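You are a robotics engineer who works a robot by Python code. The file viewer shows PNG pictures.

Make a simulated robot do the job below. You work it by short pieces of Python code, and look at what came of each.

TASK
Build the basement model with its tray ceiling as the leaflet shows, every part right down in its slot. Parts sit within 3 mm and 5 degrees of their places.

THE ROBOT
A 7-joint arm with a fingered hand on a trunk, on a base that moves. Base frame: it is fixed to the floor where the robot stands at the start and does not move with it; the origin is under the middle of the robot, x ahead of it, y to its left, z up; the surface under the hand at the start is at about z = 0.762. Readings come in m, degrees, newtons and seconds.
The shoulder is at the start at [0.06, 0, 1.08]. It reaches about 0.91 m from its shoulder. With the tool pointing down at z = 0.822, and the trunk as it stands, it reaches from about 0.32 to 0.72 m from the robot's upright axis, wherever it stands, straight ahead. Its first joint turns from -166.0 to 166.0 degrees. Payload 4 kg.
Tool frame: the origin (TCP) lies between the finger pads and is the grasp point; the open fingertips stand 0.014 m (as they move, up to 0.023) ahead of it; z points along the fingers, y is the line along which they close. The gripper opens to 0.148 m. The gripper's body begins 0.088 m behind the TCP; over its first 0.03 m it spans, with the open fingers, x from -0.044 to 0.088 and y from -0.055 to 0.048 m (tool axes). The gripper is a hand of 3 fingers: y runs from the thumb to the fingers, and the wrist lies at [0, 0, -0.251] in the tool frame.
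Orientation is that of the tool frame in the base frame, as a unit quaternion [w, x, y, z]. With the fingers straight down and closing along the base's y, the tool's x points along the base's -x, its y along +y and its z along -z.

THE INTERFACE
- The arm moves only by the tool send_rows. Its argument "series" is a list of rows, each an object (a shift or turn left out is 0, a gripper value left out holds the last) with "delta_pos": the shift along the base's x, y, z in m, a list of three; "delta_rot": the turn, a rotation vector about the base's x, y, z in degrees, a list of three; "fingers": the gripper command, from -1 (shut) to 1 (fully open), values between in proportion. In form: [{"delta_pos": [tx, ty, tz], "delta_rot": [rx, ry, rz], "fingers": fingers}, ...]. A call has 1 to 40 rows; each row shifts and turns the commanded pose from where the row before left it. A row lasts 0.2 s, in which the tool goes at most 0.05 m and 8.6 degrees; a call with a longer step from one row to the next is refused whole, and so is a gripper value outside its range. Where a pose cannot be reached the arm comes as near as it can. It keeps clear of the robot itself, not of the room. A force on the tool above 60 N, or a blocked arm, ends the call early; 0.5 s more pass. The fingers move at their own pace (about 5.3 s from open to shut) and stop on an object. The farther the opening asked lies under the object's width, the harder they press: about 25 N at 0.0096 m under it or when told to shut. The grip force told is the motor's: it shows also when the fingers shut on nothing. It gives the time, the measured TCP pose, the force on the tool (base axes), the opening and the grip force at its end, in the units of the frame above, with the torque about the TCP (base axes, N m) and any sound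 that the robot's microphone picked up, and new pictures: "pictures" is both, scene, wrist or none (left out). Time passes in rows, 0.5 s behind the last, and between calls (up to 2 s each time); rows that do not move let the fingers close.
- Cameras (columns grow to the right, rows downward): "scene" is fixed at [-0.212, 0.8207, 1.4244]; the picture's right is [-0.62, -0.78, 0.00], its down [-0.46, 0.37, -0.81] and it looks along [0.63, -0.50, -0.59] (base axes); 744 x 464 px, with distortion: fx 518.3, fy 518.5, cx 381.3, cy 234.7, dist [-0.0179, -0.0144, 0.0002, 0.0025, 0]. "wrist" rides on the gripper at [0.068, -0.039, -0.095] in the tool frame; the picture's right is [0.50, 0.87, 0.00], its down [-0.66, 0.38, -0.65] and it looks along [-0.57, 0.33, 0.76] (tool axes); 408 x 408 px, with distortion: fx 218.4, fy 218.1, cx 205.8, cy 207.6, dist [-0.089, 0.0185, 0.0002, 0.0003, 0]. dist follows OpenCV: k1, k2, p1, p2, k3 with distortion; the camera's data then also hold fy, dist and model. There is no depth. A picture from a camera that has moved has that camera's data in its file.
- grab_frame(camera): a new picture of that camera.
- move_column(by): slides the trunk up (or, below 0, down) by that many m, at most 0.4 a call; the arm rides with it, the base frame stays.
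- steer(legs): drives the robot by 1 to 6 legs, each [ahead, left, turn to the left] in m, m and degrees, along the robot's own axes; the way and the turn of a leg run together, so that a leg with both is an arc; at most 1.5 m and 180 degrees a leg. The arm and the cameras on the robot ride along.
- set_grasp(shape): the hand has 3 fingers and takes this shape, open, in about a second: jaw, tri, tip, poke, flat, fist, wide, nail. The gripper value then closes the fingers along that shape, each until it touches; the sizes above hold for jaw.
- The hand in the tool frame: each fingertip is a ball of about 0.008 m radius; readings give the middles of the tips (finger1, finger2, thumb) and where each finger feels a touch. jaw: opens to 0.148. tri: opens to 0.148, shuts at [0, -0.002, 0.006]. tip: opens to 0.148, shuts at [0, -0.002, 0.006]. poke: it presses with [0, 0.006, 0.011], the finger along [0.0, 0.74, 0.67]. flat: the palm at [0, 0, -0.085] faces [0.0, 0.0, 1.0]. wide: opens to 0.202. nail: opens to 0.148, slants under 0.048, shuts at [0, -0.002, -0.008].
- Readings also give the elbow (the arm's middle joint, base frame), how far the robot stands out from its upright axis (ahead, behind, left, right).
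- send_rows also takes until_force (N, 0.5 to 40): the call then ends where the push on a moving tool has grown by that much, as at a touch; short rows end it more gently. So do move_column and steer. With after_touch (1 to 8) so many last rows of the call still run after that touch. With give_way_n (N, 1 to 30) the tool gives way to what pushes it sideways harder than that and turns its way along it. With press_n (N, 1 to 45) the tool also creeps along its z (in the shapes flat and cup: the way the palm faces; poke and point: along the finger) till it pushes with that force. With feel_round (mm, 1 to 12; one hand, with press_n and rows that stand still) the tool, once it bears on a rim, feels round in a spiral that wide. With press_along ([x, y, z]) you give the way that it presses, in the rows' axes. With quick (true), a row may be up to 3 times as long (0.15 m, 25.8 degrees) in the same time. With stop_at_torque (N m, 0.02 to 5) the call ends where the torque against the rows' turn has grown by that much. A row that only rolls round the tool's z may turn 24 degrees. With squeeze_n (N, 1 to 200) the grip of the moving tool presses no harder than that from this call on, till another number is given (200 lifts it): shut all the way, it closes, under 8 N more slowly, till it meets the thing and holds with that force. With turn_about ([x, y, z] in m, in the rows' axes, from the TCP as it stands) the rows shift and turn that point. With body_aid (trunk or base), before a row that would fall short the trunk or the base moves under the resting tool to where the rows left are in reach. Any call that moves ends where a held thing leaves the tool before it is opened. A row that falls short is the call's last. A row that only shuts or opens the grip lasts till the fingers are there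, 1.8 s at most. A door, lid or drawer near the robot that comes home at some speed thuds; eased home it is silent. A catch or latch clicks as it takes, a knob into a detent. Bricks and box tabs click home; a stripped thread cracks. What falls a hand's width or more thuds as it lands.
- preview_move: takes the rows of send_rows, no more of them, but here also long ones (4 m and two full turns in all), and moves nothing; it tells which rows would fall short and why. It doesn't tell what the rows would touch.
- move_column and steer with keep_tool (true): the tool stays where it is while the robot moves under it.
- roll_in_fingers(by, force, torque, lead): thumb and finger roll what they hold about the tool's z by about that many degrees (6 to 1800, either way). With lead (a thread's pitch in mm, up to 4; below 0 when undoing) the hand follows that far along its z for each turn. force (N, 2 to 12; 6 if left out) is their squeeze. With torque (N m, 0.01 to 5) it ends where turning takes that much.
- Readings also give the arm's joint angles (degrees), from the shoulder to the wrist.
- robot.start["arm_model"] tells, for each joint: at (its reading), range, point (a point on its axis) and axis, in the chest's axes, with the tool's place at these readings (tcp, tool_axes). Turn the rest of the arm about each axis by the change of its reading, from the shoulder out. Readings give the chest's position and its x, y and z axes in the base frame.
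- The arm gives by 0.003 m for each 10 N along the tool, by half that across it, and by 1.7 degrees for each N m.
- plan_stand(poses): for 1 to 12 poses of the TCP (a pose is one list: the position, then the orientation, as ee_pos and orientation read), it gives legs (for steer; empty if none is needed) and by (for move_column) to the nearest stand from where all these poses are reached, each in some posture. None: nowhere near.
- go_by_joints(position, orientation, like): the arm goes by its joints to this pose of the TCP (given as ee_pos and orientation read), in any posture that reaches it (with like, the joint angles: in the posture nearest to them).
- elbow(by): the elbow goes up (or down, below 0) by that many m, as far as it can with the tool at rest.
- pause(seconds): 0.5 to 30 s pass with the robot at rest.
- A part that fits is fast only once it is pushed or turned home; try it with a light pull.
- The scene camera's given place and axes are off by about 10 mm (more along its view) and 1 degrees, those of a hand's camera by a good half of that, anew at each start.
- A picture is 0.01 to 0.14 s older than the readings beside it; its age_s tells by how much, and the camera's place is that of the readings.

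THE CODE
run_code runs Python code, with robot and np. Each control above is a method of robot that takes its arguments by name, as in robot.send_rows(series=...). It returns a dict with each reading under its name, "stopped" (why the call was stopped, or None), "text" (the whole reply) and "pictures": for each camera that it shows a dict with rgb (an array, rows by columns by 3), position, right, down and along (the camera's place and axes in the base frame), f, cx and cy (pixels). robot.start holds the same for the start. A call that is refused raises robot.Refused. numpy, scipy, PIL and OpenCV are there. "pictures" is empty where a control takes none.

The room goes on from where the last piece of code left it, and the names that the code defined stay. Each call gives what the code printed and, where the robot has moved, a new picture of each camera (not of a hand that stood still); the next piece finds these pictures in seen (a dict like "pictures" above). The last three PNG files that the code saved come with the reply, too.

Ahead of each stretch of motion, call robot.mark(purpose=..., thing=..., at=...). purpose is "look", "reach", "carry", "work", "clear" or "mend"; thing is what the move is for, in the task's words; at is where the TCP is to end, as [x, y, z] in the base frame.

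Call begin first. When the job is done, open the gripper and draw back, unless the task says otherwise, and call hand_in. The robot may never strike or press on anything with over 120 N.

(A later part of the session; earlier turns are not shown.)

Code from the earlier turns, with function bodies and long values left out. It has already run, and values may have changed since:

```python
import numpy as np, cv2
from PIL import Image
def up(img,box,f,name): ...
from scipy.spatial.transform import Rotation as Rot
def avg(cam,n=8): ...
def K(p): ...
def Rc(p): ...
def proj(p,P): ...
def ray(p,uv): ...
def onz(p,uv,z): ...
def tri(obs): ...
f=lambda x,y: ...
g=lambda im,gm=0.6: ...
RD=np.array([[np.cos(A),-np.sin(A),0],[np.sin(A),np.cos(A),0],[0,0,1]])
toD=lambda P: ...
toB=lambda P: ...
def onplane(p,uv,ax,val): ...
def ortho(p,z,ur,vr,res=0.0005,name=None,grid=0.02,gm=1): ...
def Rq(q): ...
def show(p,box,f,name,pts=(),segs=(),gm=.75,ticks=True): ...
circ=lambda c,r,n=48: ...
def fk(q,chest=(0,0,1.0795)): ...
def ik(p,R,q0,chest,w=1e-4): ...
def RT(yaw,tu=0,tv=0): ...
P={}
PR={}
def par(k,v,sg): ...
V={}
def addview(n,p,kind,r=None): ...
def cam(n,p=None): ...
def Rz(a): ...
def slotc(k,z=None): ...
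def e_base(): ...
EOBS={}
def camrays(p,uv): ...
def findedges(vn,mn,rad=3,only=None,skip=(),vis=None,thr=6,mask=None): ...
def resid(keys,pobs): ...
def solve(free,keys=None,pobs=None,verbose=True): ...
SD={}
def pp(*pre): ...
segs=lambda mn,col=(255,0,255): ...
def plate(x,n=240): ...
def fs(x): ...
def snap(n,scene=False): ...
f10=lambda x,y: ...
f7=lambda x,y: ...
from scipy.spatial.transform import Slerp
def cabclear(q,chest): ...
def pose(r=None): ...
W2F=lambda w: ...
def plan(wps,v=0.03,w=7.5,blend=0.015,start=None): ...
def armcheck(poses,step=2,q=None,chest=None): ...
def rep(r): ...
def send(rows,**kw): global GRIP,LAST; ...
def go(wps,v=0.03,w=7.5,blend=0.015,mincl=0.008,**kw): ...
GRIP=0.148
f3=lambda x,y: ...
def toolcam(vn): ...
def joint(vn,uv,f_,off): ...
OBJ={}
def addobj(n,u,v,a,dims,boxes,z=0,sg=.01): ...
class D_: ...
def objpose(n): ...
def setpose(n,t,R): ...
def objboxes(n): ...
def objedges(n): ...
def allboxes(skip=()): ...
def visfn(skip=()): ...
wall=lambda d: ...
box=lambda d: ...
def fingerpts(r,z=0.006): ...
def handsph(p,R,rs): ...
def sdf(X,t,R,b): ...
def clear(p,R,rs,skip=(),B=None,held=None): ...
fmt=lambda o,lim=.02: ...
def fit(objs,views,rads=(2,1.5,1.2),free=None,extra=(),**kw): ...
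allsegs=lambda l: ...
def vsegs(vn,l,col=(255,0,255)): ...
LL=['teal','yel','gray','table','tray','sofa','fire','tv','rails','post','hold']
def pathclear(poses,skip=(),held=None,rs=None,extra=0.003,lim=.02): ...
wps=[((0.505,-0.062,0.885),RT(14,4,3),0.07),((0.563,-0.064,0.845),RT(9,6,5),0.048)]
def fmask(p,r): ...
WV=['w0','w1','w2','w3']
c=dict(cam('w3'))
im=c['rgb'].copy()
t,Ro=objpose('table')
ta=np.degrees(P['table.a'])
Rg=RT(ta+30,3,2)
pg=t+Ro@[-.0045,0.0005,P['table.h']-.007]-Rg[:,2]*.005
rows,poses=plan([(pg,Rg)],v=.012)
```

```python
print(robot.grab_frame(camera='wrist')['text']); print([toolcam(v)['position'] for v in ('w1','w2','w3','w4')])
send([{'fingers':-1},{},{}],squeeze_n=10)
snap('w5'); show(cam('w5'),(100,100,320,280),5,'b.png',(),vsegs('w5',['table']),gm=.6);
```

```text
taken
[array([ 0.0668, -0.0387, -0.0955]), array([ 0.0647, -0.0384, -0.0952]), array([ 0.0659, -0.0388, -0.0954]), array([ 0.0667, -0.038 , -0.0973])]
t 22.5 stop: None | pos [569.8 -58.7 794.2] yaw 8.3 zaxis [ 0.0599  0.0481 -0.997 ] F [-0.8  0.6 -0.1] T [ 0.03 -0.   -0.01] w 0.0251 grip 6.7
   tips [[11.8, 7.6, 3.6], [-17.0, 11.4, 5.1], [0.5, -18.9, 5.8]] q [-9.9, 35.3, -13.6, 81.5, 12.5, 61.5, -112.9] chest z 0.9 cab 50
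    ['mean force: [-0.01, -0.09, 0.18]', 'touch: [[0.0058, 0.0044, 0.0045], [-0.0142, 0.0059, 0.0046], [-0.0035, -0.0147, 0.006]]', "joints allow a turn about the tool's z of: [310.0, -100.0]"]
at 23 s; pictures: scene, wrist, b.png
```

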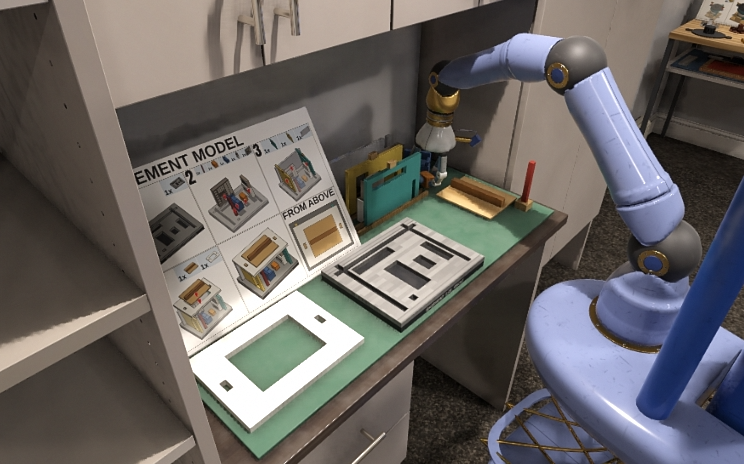

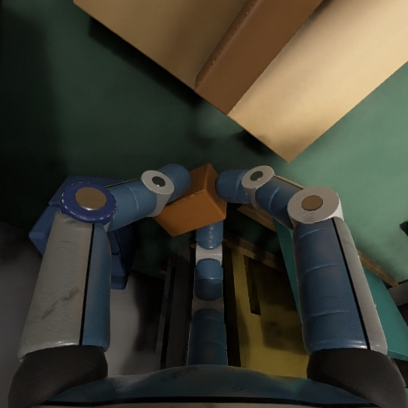

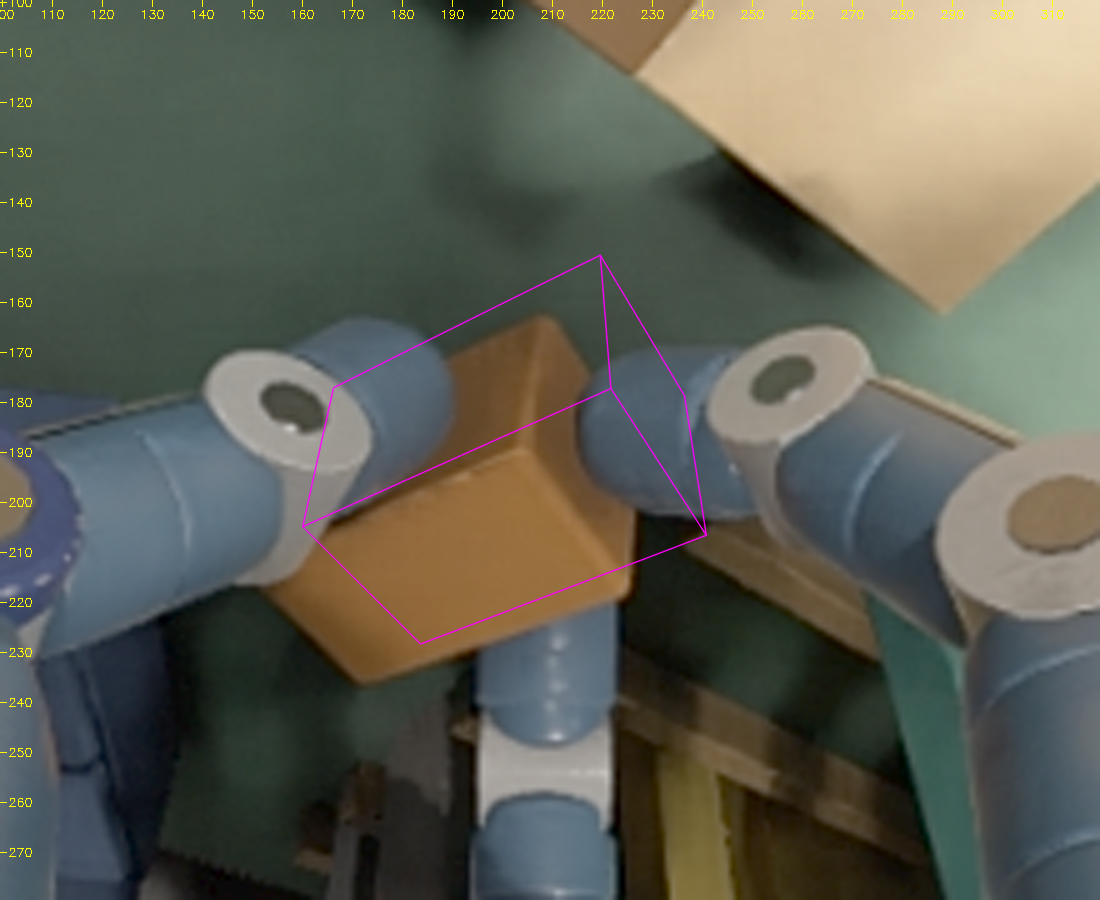

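```python
RM=Rot.from_matrix([Rq(V[v]['r']['orientation']).T@Rc(V[v]['p']).T for v in ('w0','w2','w3','w4')]).mean().as_matrix(); print(RM)
TM=np.array([0.068,-0.039,-0.095])
def campose(p):
    R=Rot.from_matrix(Rc(p).T).as_matrix()@RM.T
    return toD(p['position']-R@TM),RD.T@R
for v in ('w0','w1','w2','w3','w4','w5'):
    r_=V[v]['r']; print(v,campose(V[v]['p'])[0],pose(r_)[0],toD(fk(r_['joint angles'],r_['chest position'])[0]))
def forget(n):
    for k in [k for k in EOBS if k[1]==n]: del EOBS[k]
def track(n,views,rads=(4,3,2,1.3),sg=.004,sa=.08,pobs=(),**kw):
    forget(n); ks=[n+'.'+k for k in ('u','v','z','a','rx','ry')]
    for k in ks: PR[k]=(P[k],sg if k[-1] in 'uvz' else sa)
    if pobs: solve(ks,[],list(pobs),verbose=False)
    for rad in rads:
        vis=visfn()
        for v in views: findedges(v,n,rad if v[0]=='w' else min(rad,2),vis=vis,**kw)
        solve(ks,[(v,n) for v in views],[],verbose=rad==rads[-1])
    forget(n); t,R=objpose(n)
    print(n,'pos',np.round(t*1000,1),'yaw,rx,ry',np.round(np.degrees([P[k] for k in ks[3:]]),2),'sd',np.round([SD[k]*(1000 if i<3 else 57.3) for i,k in enumerate(ks)],2))
def corner(n,i,a,c,e): return lambda:(lambda t,R,b:t+R@[b[a],b[2+c],b[4+e]])(*objpose(n),objboxes(n)[i])
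px=lambda x,y,box,f:np.array([box[0]+(x+.5)/f-.5,box[1]+(y+.5)/f-.5])
bx=(100,100)
track('table',['w5'],(2,1.5,1.2),sg=.01,pobs=[('w5',corner('table',0,*k),px(x,y,bx,5),3) for k,x,y in [((0,0,1),523,449),((0,1,1),632,590),((1,1,1),365,686),((0,0,0),546,314)]])
def inhand(n,v):
    p,R=campose(V[v]['p']); t,Ro=objpose(n); H=(R.T@(t-p),R.T@Ro); print('in hand',np.round(H[0]*1000,1)); return H
HELD=inhand('table','w5')
show(cam('w5'),(100,100,320,280),5,'b.png',(),vsegs('w5',['table']),gm=.6);
```

```text
[[ 0.4989 -0.6563 -0.5661]
 [ 0.8667  0.3782  0.3254]
 [ 0.0005 -0.6529  0.7574]]
w0 [0.3417 0.2045 1.0617] [0.34   0.2033 1.0616] [0.3393 0.2021 1.0607]
w1 [0.3126 0.2082 0.8814] [0.3115 0.2075 0.8813] [0.3097 0.2067 0.8812]
w2 [0.4513 0.0004 0.9044] [ 0.449  -0.0014  0.9055] [ 0.4483 -0.0006  0.905 ]
w3 [ 0.5654 -0.0612  0.8436] [ 0.5637 -0.0624  0.843 ] [ 0.5643 -0.063   0.8442]
w4 [ 0.5706 -0.0575  0.7957] [ 0.5698 -0.0588  0.7939] [ 0.5694 -0.0582  0.7953]
w5 [ 0.5707 -0.0574  0.7959] [ 0.5698 -0.0587  0.7942] [ 0.5695 -0.0582  0.7963]
n 52 median px 0.14421265618360496
table pos [582.3 -60.3 773.7] yaw,rx,ry [-21.4    4.07   2.98] sd [0.35 0.23 0.32 0.33 0.38 0.36]
in hand [-9.6 -5.3 22.7]
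at 23 s; pictures: b.png
```

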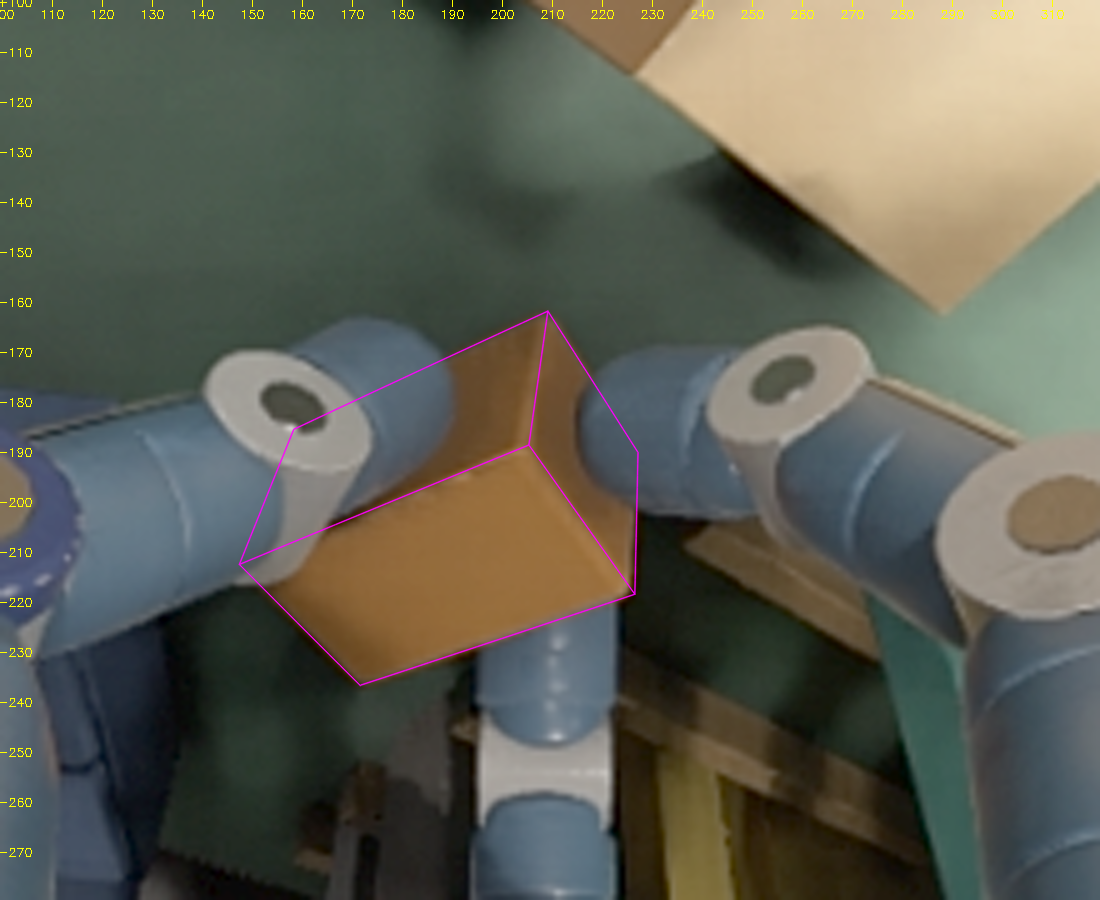

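```python
TM=np.mean([campose(V[v]['p'])[1].T@(toD(V[v]['p']['position'])-X) for v in ('w0','w1','w2','w3','w4') for X in (pose(V[v]['r'])[0],toD(fk(V[v]['r']['joint angles'],V[v]['r']['chest position'])[0]))],0); print(TM)
def pose(r=None):
    if r is not None: return toD(r['ee_pos']),RD.T@Rq(r['orientation'])
    return campose(robot.grab_frame(camera='wrist')['pictures']['wrist'])
def toolfor(t,Ro,H=None):
    H=H or HELD; R=Ro@H[1].T; return np.array(t)-R@H[0],R
def heldpts(n,H=None,st=.006):
    H=H or HELD; X=[]
    for b in objboxes(n):
        G=np.stack(np.meshgrid(*[np.linspace(b[2*i],b[2*i+1],int((b[2*i+1]-b[2*i])/st)+2) for i in range(3)]),-1).reshape(-1,3)
        X.append(G[(np.isclose(G,b[0::2])|np.isclose(G,b[1::2])).any(1)])
    return H[0]+np.vstack(X)@H[1].T
p0,R0=pose(); pe,Re=toolfor(slotc('table')+[0,0,.012],Rz(P['base.a']))
wps=[(p0+[-.004,-.003,.045],R0),((.50,-.055,.85),RT(14,3,1)),(pe+[.01,-.03,.016],Re),(pe,Re)]
rows,poses=plan(wps); pathclear(poses[1:],skip=('table',),held=heldpts('table'),rs=.02); print(pe,Re[:,2])
robot.mark(purpose='carry',thing='orange table',at=toB(pe-[0,0,.022]).tolist())
go(wps); snap('w6',True)
def follow(n,v):
    p,R=campose(V[v]['p']); setpose(n,p+R@HELD[0],R@HELD[1])
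follow('table','w6'); track('table',['w6']); HELD=inhand('table','w6')
show(cam('w6'),(60,60,360,300),4,'b.png',(),vsegs('w6',['table'])+vsegs('w6',['base'],(0,255,255)),gm=.7);
```

```text
[ 0.0661 -0.0379 -0.0951]
clear: room:held@0 9.0 rails:held@0 9.7 teal:f2@3 10.6 plate:held@14 12.0 fire:f2@0 12.1 tray:f1@0 18.3
[0.3637 0.1989 0.8261] [ 0.0914 -0.005  -0.9958]
rows 16 cabinet clearance mm [ 40  36  45  57  70  84 100 112 112] ik err 0.0 q [-41.   8.   0. 116.  -4.  51. -85.]
t 26.2 stop: None | pos [364.9 201.1 825.4] yaw 30.1 zaxis [ 0.0944 -0.014  -0.9954] F [0.2 0.5 0.5] T [-0.01  0.01 -0.01] w 0.0251 grip 7.1
   tips [[12.0, 5.1, 3.1], [-18.3, 11.3, 5.3], [0.5, -19.1, 4.5]] q [-40.9, 8.5, 1.0, 115.8, -4.8, 51.7, -83.4] chest z 0.9005 cab 112
    ['touch: [[0.006, 0.0032, 0.0042], [-0.0148, 0.0056, 0.0048], [-0.0038, -0.0156, 0.0045]]', "joints allow a turn about the tool's z of: [260.0, -90.0]"]
n 43 median px 0.17511263365374338
table pos [378.8 200.6 804.6] yaw,rx,ry [-3.52 -1.39  1.5 ] sd [0.33 0.32 0.38 0.39 0.38 0.41]
in hand [-11.6  -4.6  22.8]
at 26 s; pictures: scene, wrist, b.png
```

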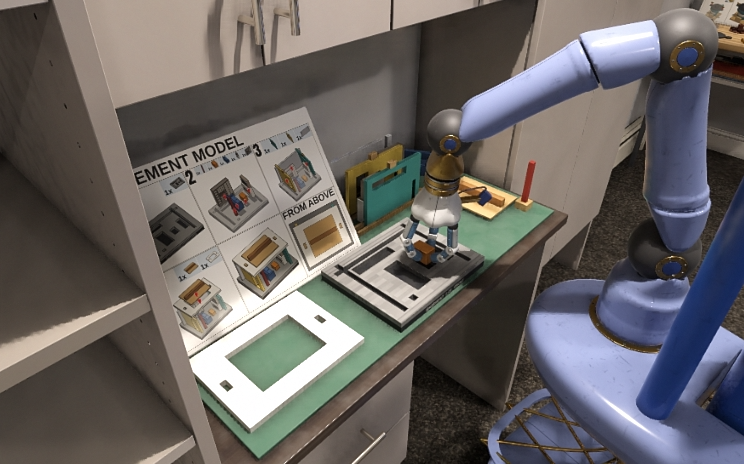

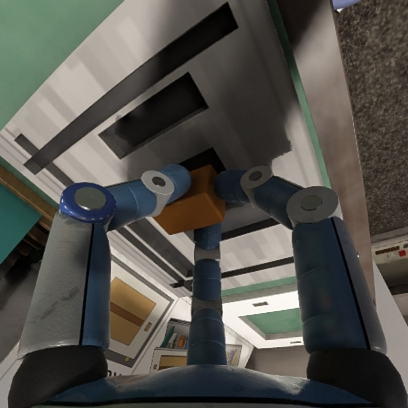

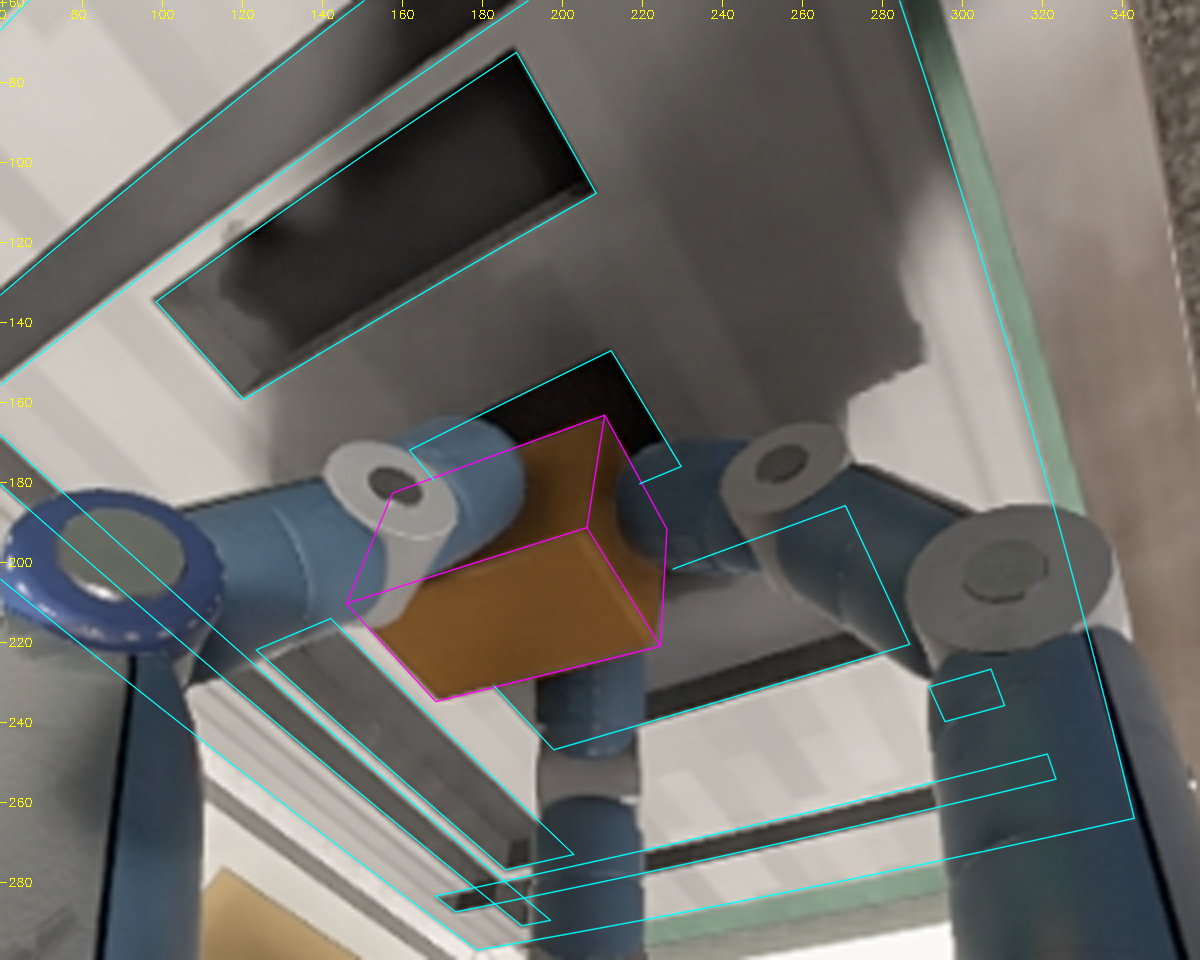

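```python
def regbase(v,glob=False):
    for rad in (2.5,1.3):
        findedges(v,'base',rad,vis=visfn(('plate',))); solve([v],[(v,'base')],[],verbose=False)
    if glob:
        if v not in WV: WV.append(v)
        solve(['S','W','base','mat']+[n for n in OBJ if any(k[1]==n for k in EOBS)]+WV); pp('W','mat','base.u','base.v','base.a','base.z')
    pp(v)
    if not glob: del EOBS[v,'base']
regbase('w6',True)
track('table',['w6'],(1.5,1.2)); HELD=inhand('table','w6'); print(pose()[0],slotc('table'))
pe,Re=toolfor(slotc('table')+[0,0,.002],Rz(P['base.a']))
go([(pe,Re)],v=.008,w=3,until_force=3); snap('w7'); print('aim',pe,'is',pose()[0])
follow('table','w7'); regbase('w7'); track('table',['w7'],(2,1.5,1.2)); HELD=inhand('table','w7')
show(cam('w7'),(100,100,320,280),5,'b.png',(),vsegs('w7',['table'])+vsegs('w7',['base'],(0,255,255)),gm=.6);
```

```text
n 2458 median px 0.1202411837772018
W.rx 2.7±1.0; W.tx -1.4±0.9; W.ry 0.2±1.4; W.ty 0.2±0.9; W.rz -5.2±1.5; W.tz 0.0±1.0; mat.z 771.0±1.2; base.u 401.8±0.8; base.v 228.5±0.8; base.a 12.6±1.8; base.z 792.5±1.1
w6.tx 0.2±0.4; w6.rx 1.0±1.0; w6.ty -0.2±0.4; w6.ry -0.8±1.0; w6.tz 0.5±0.3; w6.rz -0.8±1.0
n 44 median px 0.2327077566593425
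table pos [377.8 200.2 805.5] yaw,rx,ry [-0.7  -0.38  2.7 ] sd [0.54 0.4  0.55 0.41 0.39 0.56]
in hand [-10.6  -4.6  21.8]
[0.3644 0.199  0.8262] [0.3772 0.1979 0.7925]
rows 4 cabinet clearance mm [119 126 126] ik err 0.0 q [-42.   7.   0. 120.  -6.  46. -83.]
t 27.7 stop: stopped in row 4: the force on the tool changed by as much as was asked; the commanded pose now lies on the row's line, as far along as the tool got | pos [363.6 197.2 815.6] yaw 31.2 zaxis [ 0.1389 -0.0017 -0.9903] F [-0.3  0.   1.1] T [-0.01 -0.06  0.02] w 0.0252 grip 9.0
   tips [[12.0, 5.1, 3.1], [-17.7, 10.1, 4.9], [0.5, -19.1, 4.5]] q [-41.1, 7.5, 1.1, 119.4, -6.4, 46.7, -83.2] chest z 0.9004 cab 124
    ['touch: [[0.0059, 0.0019, 0.0037], [-0.0154, 0.005, 0.0054], [-0.0032, -0.0144, 0.0051]]', "joints allow a turn about the tool's z of: [260.0, -90.0]", "stopped in row 4: the force on the tool changed by as much as was asked; the commanded pose now lies on the row's line, as far along as the tool got"]
aim [0.3628 0.1963 0.8145] is [0.3641 0.196  0.8153]
w7.tx 0.3±0.1; w7.rx 0.5±0.6; w7.ty 0.1±0.1; w7.ry 1.4±0.6; w7.tz 0.0±0.1; w7.rz 1.6±0.6
n 45 median px 0.15063543230647575
table pos [380.2 198.2 794.6] yaw,rx,ry [-1.77  0.19 -1.91] sd [0.31 0.33 0.35 0.4  0.39 0.37]
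in hand [-12.2  -5.   22.8]
at 28 s; pictures: scene, wrist, b.png
```

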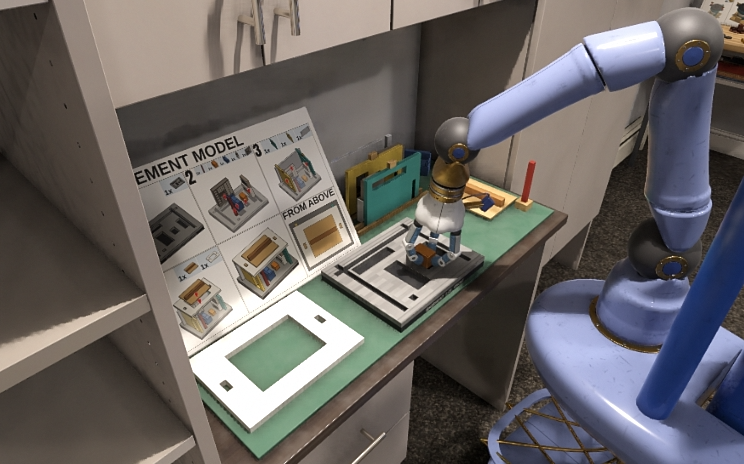

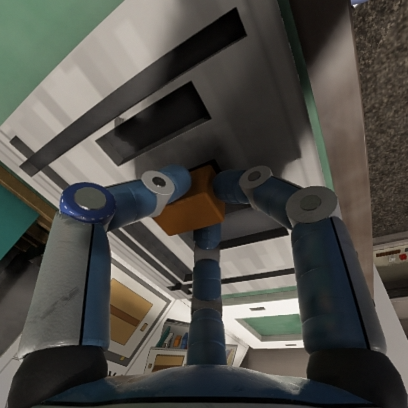

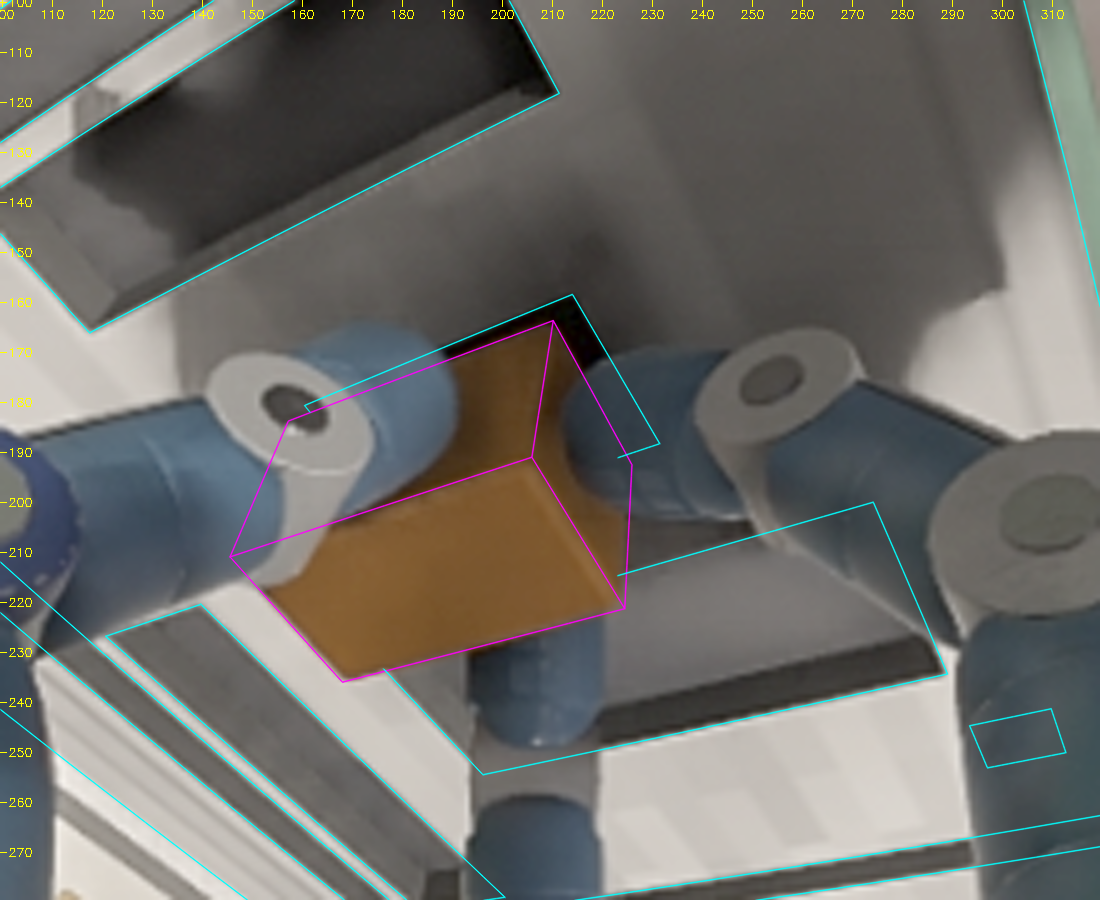

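```python
LAST=robot.pause(seconds=0.8); rep(LAST)
snap('w7',True); regbase('w7')
def smask(vn):
    c=cam(vn); r=V[vn]['r']; p,R=pose(); X,rad,_=handsph(p,R,[np.hypot(*t[:2]) for t in r['fingertips']]); m=np.zeros((464,744),np.uint8)
    for x,q in zip(toB(X),rad):
        uv=proj(c,x)[0]; cv2.circle(m,(int(round(uv[0])),int(round(uv[1]))),int(518*q/((x-c['position'])@c['along'])+.8),1,-1)
    return m
track('table',['w7','s7'],(2,1.5,1.2))
a=show(cam('s7'),(400,230,455,280),14,None,(),(),gm=.7); b=show(cam('s7'),(400,230,455,280),14,None,(),vsegs('s7',['table'])+vsegs('s7',['base'],(0,255,255)),gm=.7)
Image.fromarray(np.hstack([a,b])).save('a.png')
show(cam('w7'),(135,145,245,245),10,'b.png',(),(),gm=.5);
```

```text
t 28.5 stop: None | pos [363.6 197.1 815.7] yaw 31.2 zaxis [ 0.1389 -0.0017 -0.9903] F [-0.4  0.1  1. ] T [0.01 0.01 0.02] w 0.0252 grip 6.4
   tips [[12.3, 5.2, 3.8], [-17.7, 10.1, 4.9], [0.3, -19.9, 4.0]] q [-41.1, 7.5, 1.1, 119.4, -6.4, 46.8, -83.3] chest z 0.9005 cab 124
    ['mean force: [-0.26, -0.24, 0.99]', 'touch: [[0.0056, 0.0021, 0.0052], [-0.0148, 0.0061, 0.0049], [-0.0031, -0.0156, 0.0042]]']
w7.tx 0.4±0.1; w7.rx 0.8±0.6; w7.ty 0.2±0.1; w7.ry 1.3±0.6; w7.tz -0.1±0.1; w7.rz 1.5±0.6
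n 68 median px 0.21633823221839937
table pos [380.6 198.5 794. ] yaw,rx,ry [-1.57  0.29 -2.52] sd [0.21 0.22 0.2  0.36 0.36 0.34]
at 29 s; pictures: scene, wrist, a.png, b.png
```

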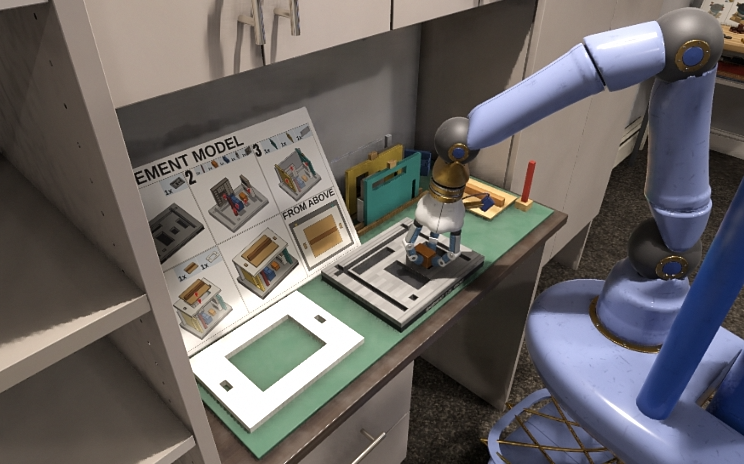

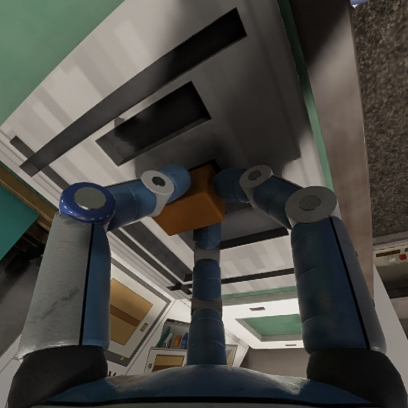

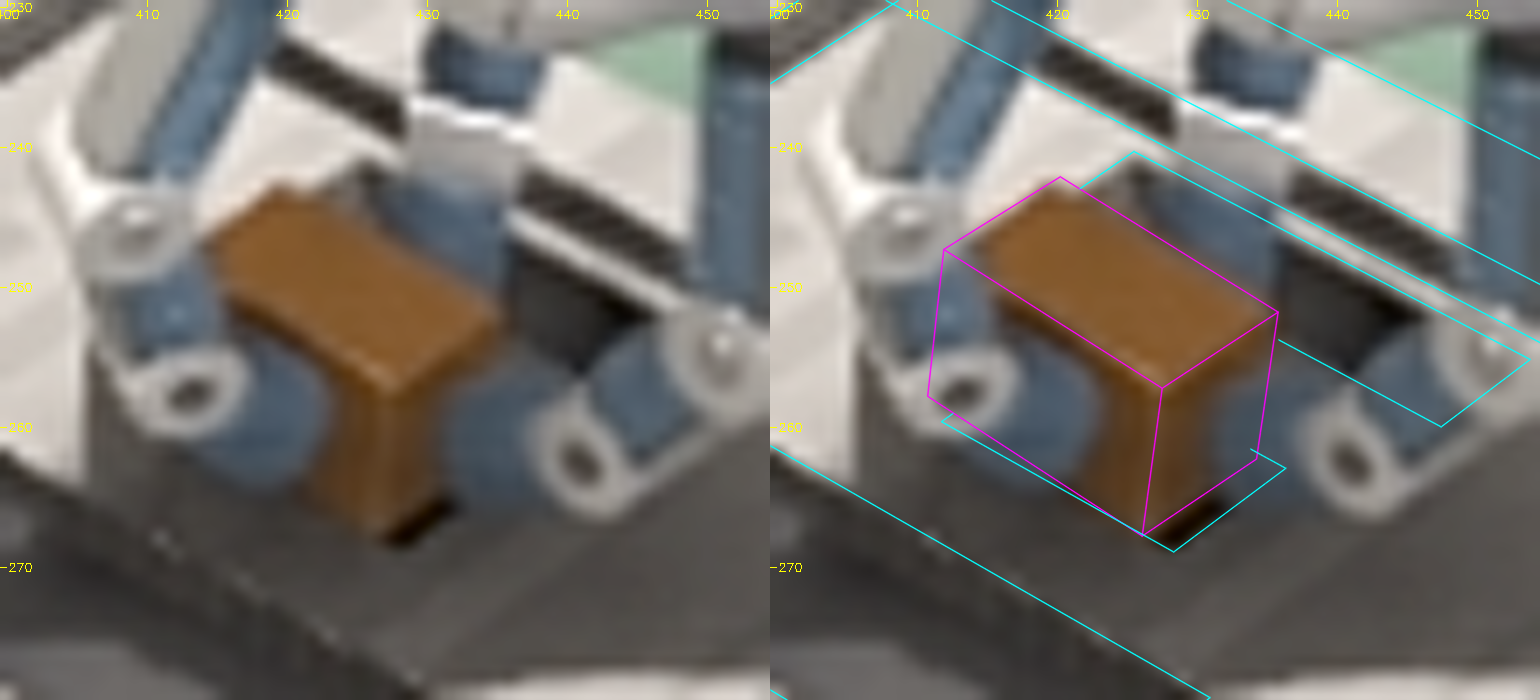

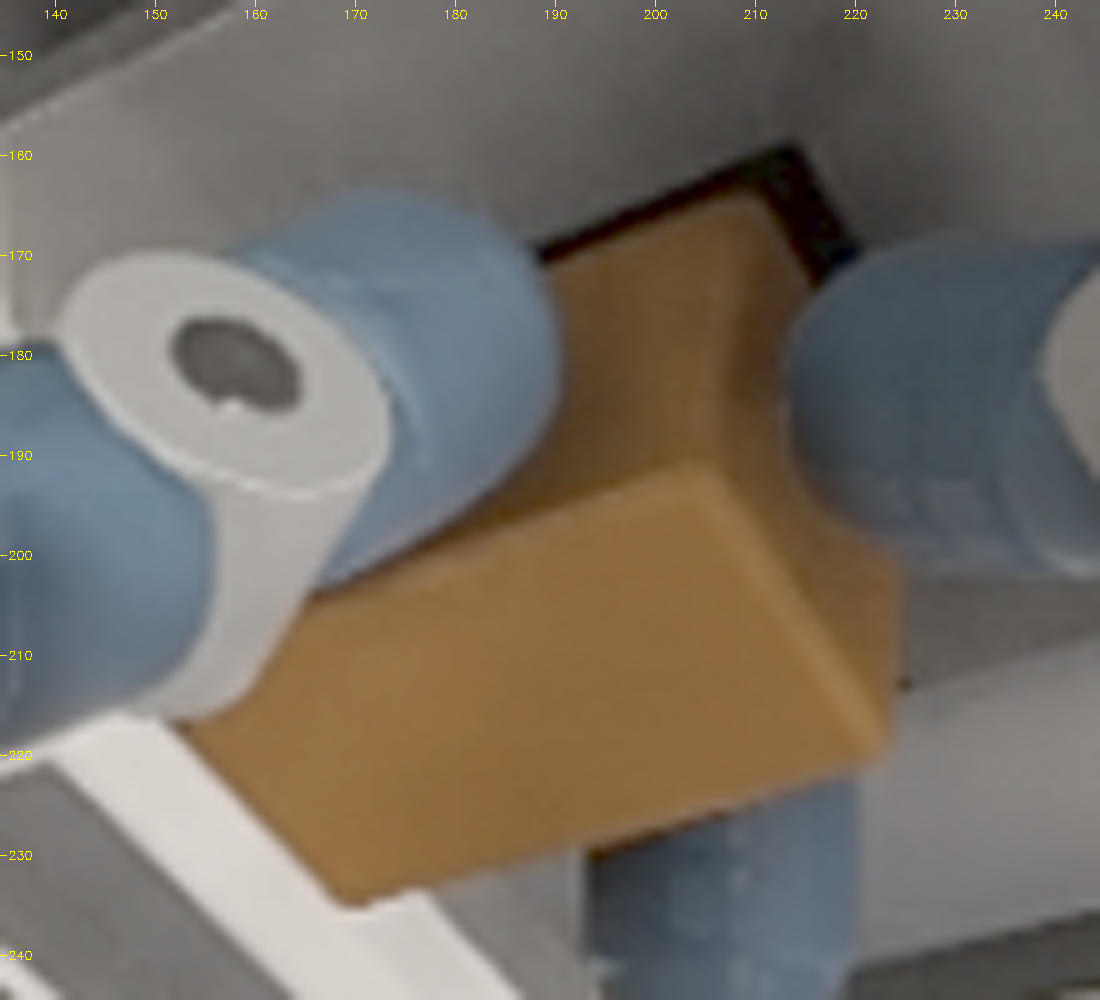

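```python
def nudge(n,d,yaw=0,rx=0,ry=0,at=None,start=None):
    p,R=start or pose(); t=objpose(n)[0] if at is None else np.array(at); dR=Rot.from_rotvec(np.radians([rx,ry,yaw])).as_matrix()
    return t+dR@(p-t)+np.array(d)/1000,dR@R
p1,R1=nudge('table',[-2.4,-.3,0],1.5)
go([(p1,R1),(p1-[0,0,.010],R1)],v=.003,w=2,blend=0,until_force=4); snap('w8',True); print('aim',p1,'is',pose()[0])
follow('table','w8'); regbase('w8'); track('table',['w8','s8'],(2,1.5,1.2))
a=show(cam('s8'),(400,230,455,280),14,None,(),(),gm=.7); b=show(cam('w8'),(135,145,245,245),7,None,(),vsegs('w8',['table'])+vsegs('w8',['base'],(0,255,255)),gm=.6)
Image.fromarray(np.hstack([a,b])).save('a.png')
```

```text
rows 7 cabinet clearance mm [126 128 130 130] ik err 0.0 q [-42.   8.   0. 121.  -6.  44. -85.]
t 30.4 stop: stopped in row 7: the force on the tool changed by as much as was asked; the commanded pose now lies on the row's line, as far along as the tool got | pos [360.2 197.2 809.5] yaw 32.7 zaxis [ 0.1316 -0.0036 -0.9913] F [-0.7  0.7  0.2] T [0.   0.02 0.  ] w 0.0257 grip 9.9
   tips [[11.3, 6.8, 2.4], [-17.8, 11.4, 4.5], [0.7, -19.4, 3.8]] q [-40.9, 7.7, 1.4, 120.3, -6.4, 45.9, -84.4] chest z 0.9004 cab 128
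    ['touch: [[0.0063, 0.0022, 0.0034], [-0.0148, 0.0057, 0.0049], [-0.0028, -0.0146, 0.0044]]', "joints allow a turn about the tool's z of: [260.0, -90.0]", "stopped in row 7: the force on the tool changed by as much as was asked; the commanded pose now lies on the row's line, as far along as the tool got"]
aim [0.3618 0.1953 0.8154] is [0.3611 0.1964 0.8106]
w8.tx 0.3±0.1; w8.rx 0.1±0.6; w8.ty -1.6±0.1; w8.ry 0.4±0.6; w8.tz -0.0±0.1; w8.rz -0.9±0.6
n 50 median px 0.12891344016625841
table pos [378.4 198.6 788.4] yaw,rx,ry [ 0.2  -0.69 -6.35] sd [0.26 0.36 0.21 0.36 0.57 0.58]
at 30 s; pictures: scene, wrist, a.png
```

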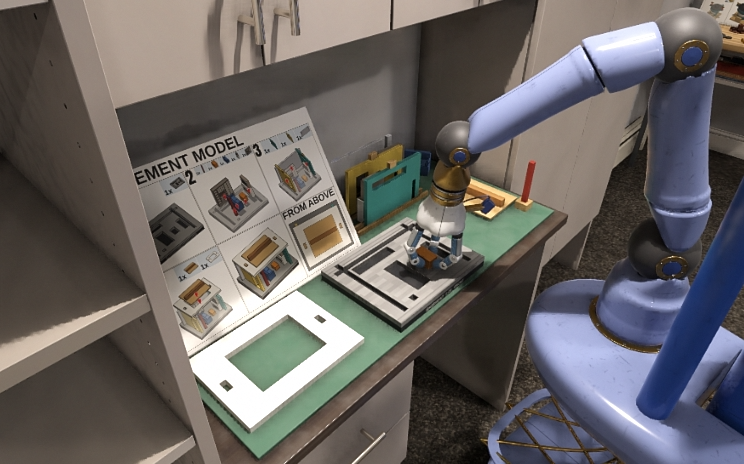

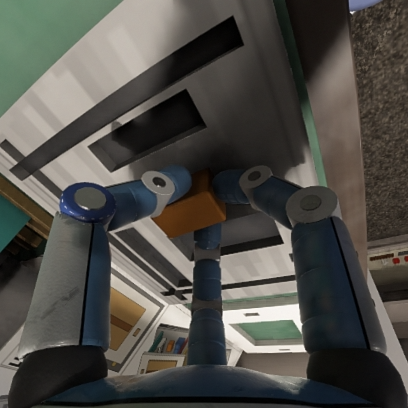

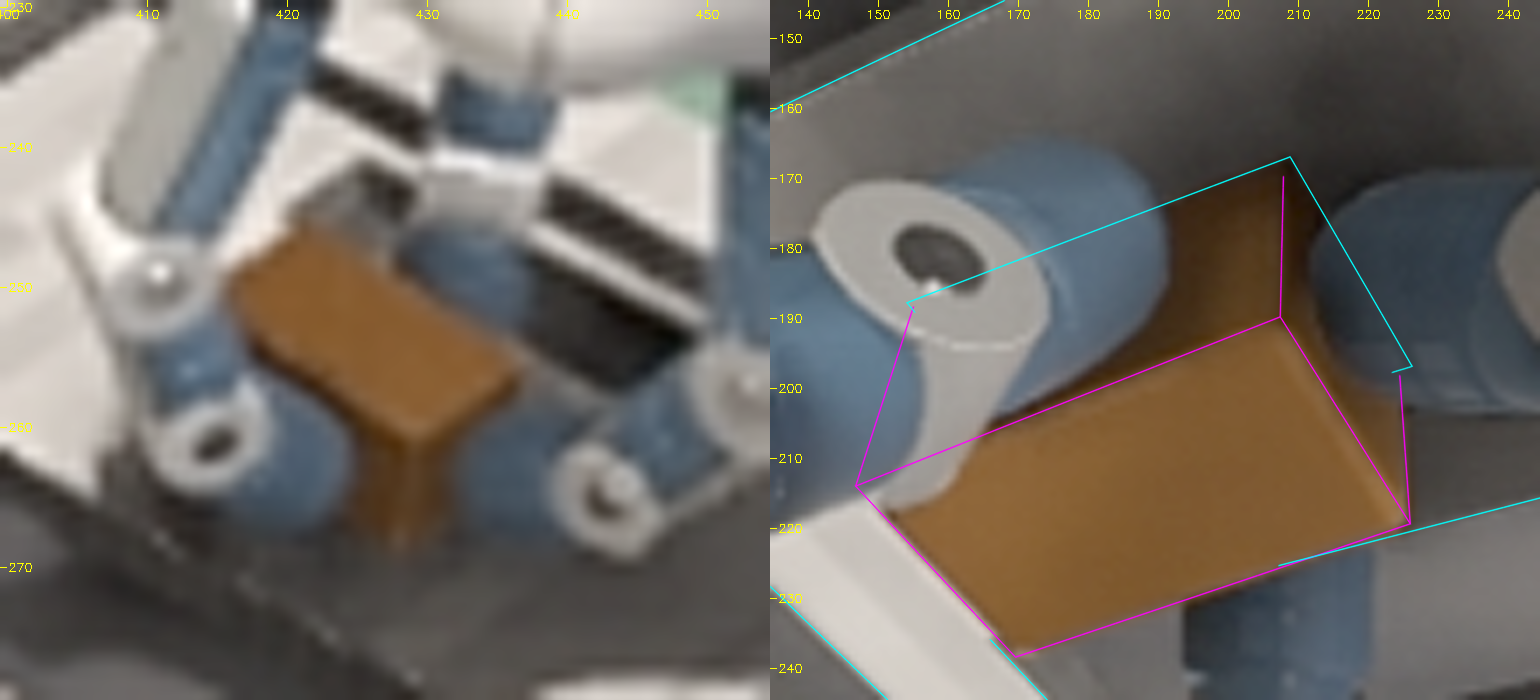

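```python
def basecheck(v,keep=False):
    ks=['base.u','base.v','base.a']; old=[P[k] for k in ks]
    for rad in (1.5,1.2):
        findedges(v,'base',rad,vis=visfn(('plate',))); solve(ks,[(v,'base')],[],verbose=False)
    print('base shift mm,mm,mrad',np.round([(P[k]-o)*1000 for k,o in zip(ks,old)],2)); del EOBS[v,'base']
    if not keep: P.update(zip(ks,old))
for v in ('s2','s6','s8'): basecheck(v)
p1,R1=nudge('table',[-.5,-.3,-2],0,0,5,at=slotc('table'))
go([(p1,R1),(p1-[0,0,.007],R1)],v=.003,w=2,blend=0,until_force=6); snap('w9',True); print('aim',p1,'is',pose()[0])
follow('table','w9'); regbase('w9'); track('table',['w9','s9'],(2,1.5,1.2)); basecheck('s9')
a=show(cam('s9'),(400,230,455,280),14,None,(),(),gm=.7); b=show(cam('w9'),(135,145,245,245),7,None,(),vsegs('w9',['table'])+vsegs('w9',['base'],(0,255,255)),gm=.6)
Image.fromarray(np.hstack([a,b])).save('a.png')
```

```text
base shift mm,mm,mrad [ 0.   -0.09 -1.06]
base shift mm,mm,mrad [ 0.   -0.05 -0.89]
base shift mm,mm,mrad [-0.   -0.03 -1.46]
rows 7 cabinet clearance mm [121 114 116 117] ik err 0.0 q [-40.  11.   0. 117.  -2.  50. -90.]
t 32.1 stop: stopped in row 6: the force on the tool changed by as much as was asked; the commanded pose now lies on the row's line, as far along as the tool got | pos [361.9 196.5 809. ] yaw 33.0 zaxis [ 0.0495 -0.0013 -0.9988] F [-1.5  0.3  1.4] T [0.03 0.04 0.01] w 0.0252 grip 9.6
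   tips [[10.8, 6.0, 4.5], [-18.0, 10.8, 4.7], [0.7, -19.4, 3.8]] q [-38.9, 10.4, 1.5, 116.6, -2.4, 50.6, -89.2] chest z 0.9004 cab 115
    ['touch: [[0.0056, 0.001, 0.0039], [-0.0151, 0.0066, 0.0057], [-0.0034, -0.0147, 0.0052]]', "joints allow a turn about the tool's z of: [270.0, -90.0]", "stopped in row 6: the force on the tool changed by as much as was asked; the commanded pose now lies on the row's line, as far along as the tool got"]
aim [0.3622 0.1961 0.8099] is [0.3618 0.1963 0.8103]
w9.tx -0.5±0.1; w9.rx 0.7±0.6; w9.ty -1.3±0.1; w9.ry 0.9±0.6; w9.tz 0.5±0.1; w9.rz -0.1±0.6
n 49 median px 0.34840822194978166
table pos [377.5 199.4 786.8] yaw,rx,ry [ 0.34 -0.49  2.3 ] sd [0.23 0.41 0.24 0.41 0.81 0.38]
base shift mm,mm,mrad [ 0.01 -0.12 -1.75]
at 32 s; pictures: scene, wrist, a.png
```

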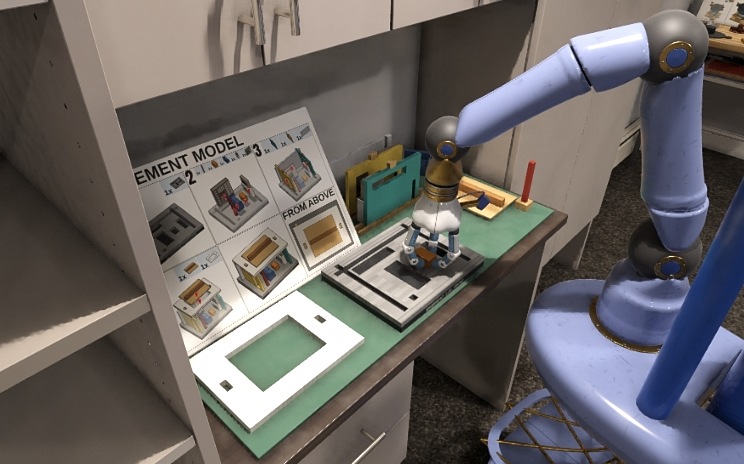

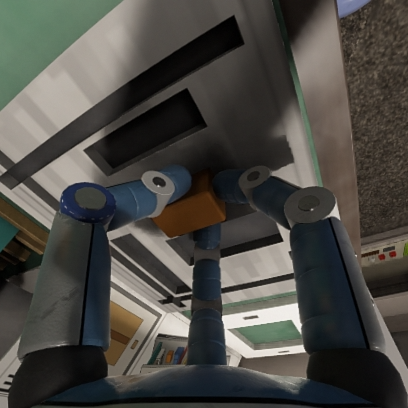

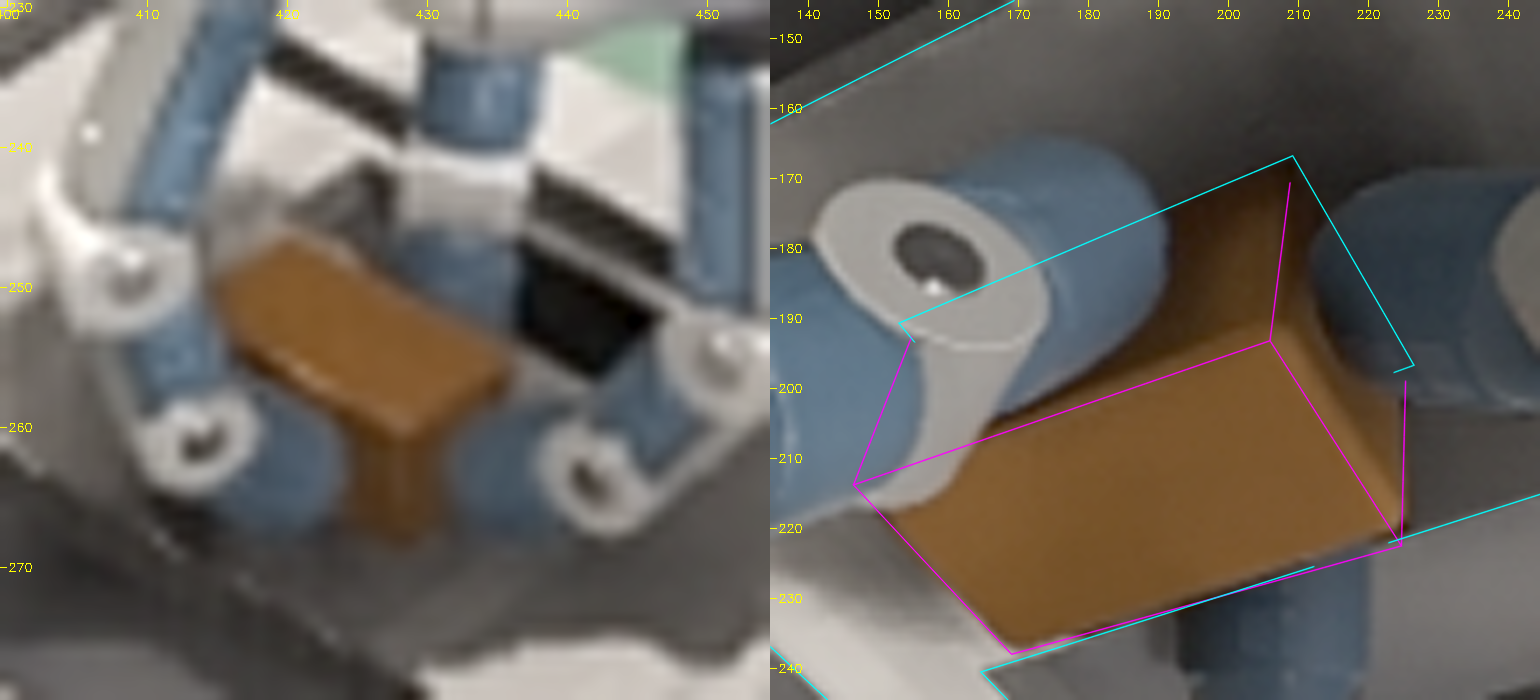

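```python
def wallview(vn,en,zr=(-.02,.004),res=.0002):
    a,b=e_base()[en]; c=cam(vn); L=np.linalg.norm(b-a); ss=np.linspace(-.1,1.1,400); zs=np.arange(zr[1],zr[0],-res)
    X=a+ss[None,:,None]*(b-a)+zs[:,None,None]*np.array([0,0,1]); uv=proj(c,toB(X.reshape(-1,3))).reshape(X.shape[:2]+(2,)).astype(np.float32)
    im=g(cv2.remap(c['rgb'],uv[...,0],uv[...,1],cv2.INTER_CUBIC),.6); im=cv2.resize(im,None,fx=1,fy=3)
    for d in range(0,20,2):
        y=int((zr[1]+d/1000)/res*3); cv2.line(im,(0,y),(20,y),(255,255,0),1); cv2.line(im,(195,y),(205,y),(255,255,0),1); cv2.putText(im,str(d),(22,y+4),0,.4,(255,255,0),1)
    cv2.putText(im,vn+' '+en,(150,15),0,.5,(255,0,255),1)
    return im
Image.fromarray(np.vstack([np.hstack([wallview(*a) for a in l]) for l in ([('w1','table.far'),('w1','sofa.far'),('w1','tv.far'),('w7','tv.left')],[('w2','table.left'),('w7','sofa.left'),('s0','table.right'),('s0','out.left')])])).save('a.png')
```

```text
at 32 s; pictures: a.png
```

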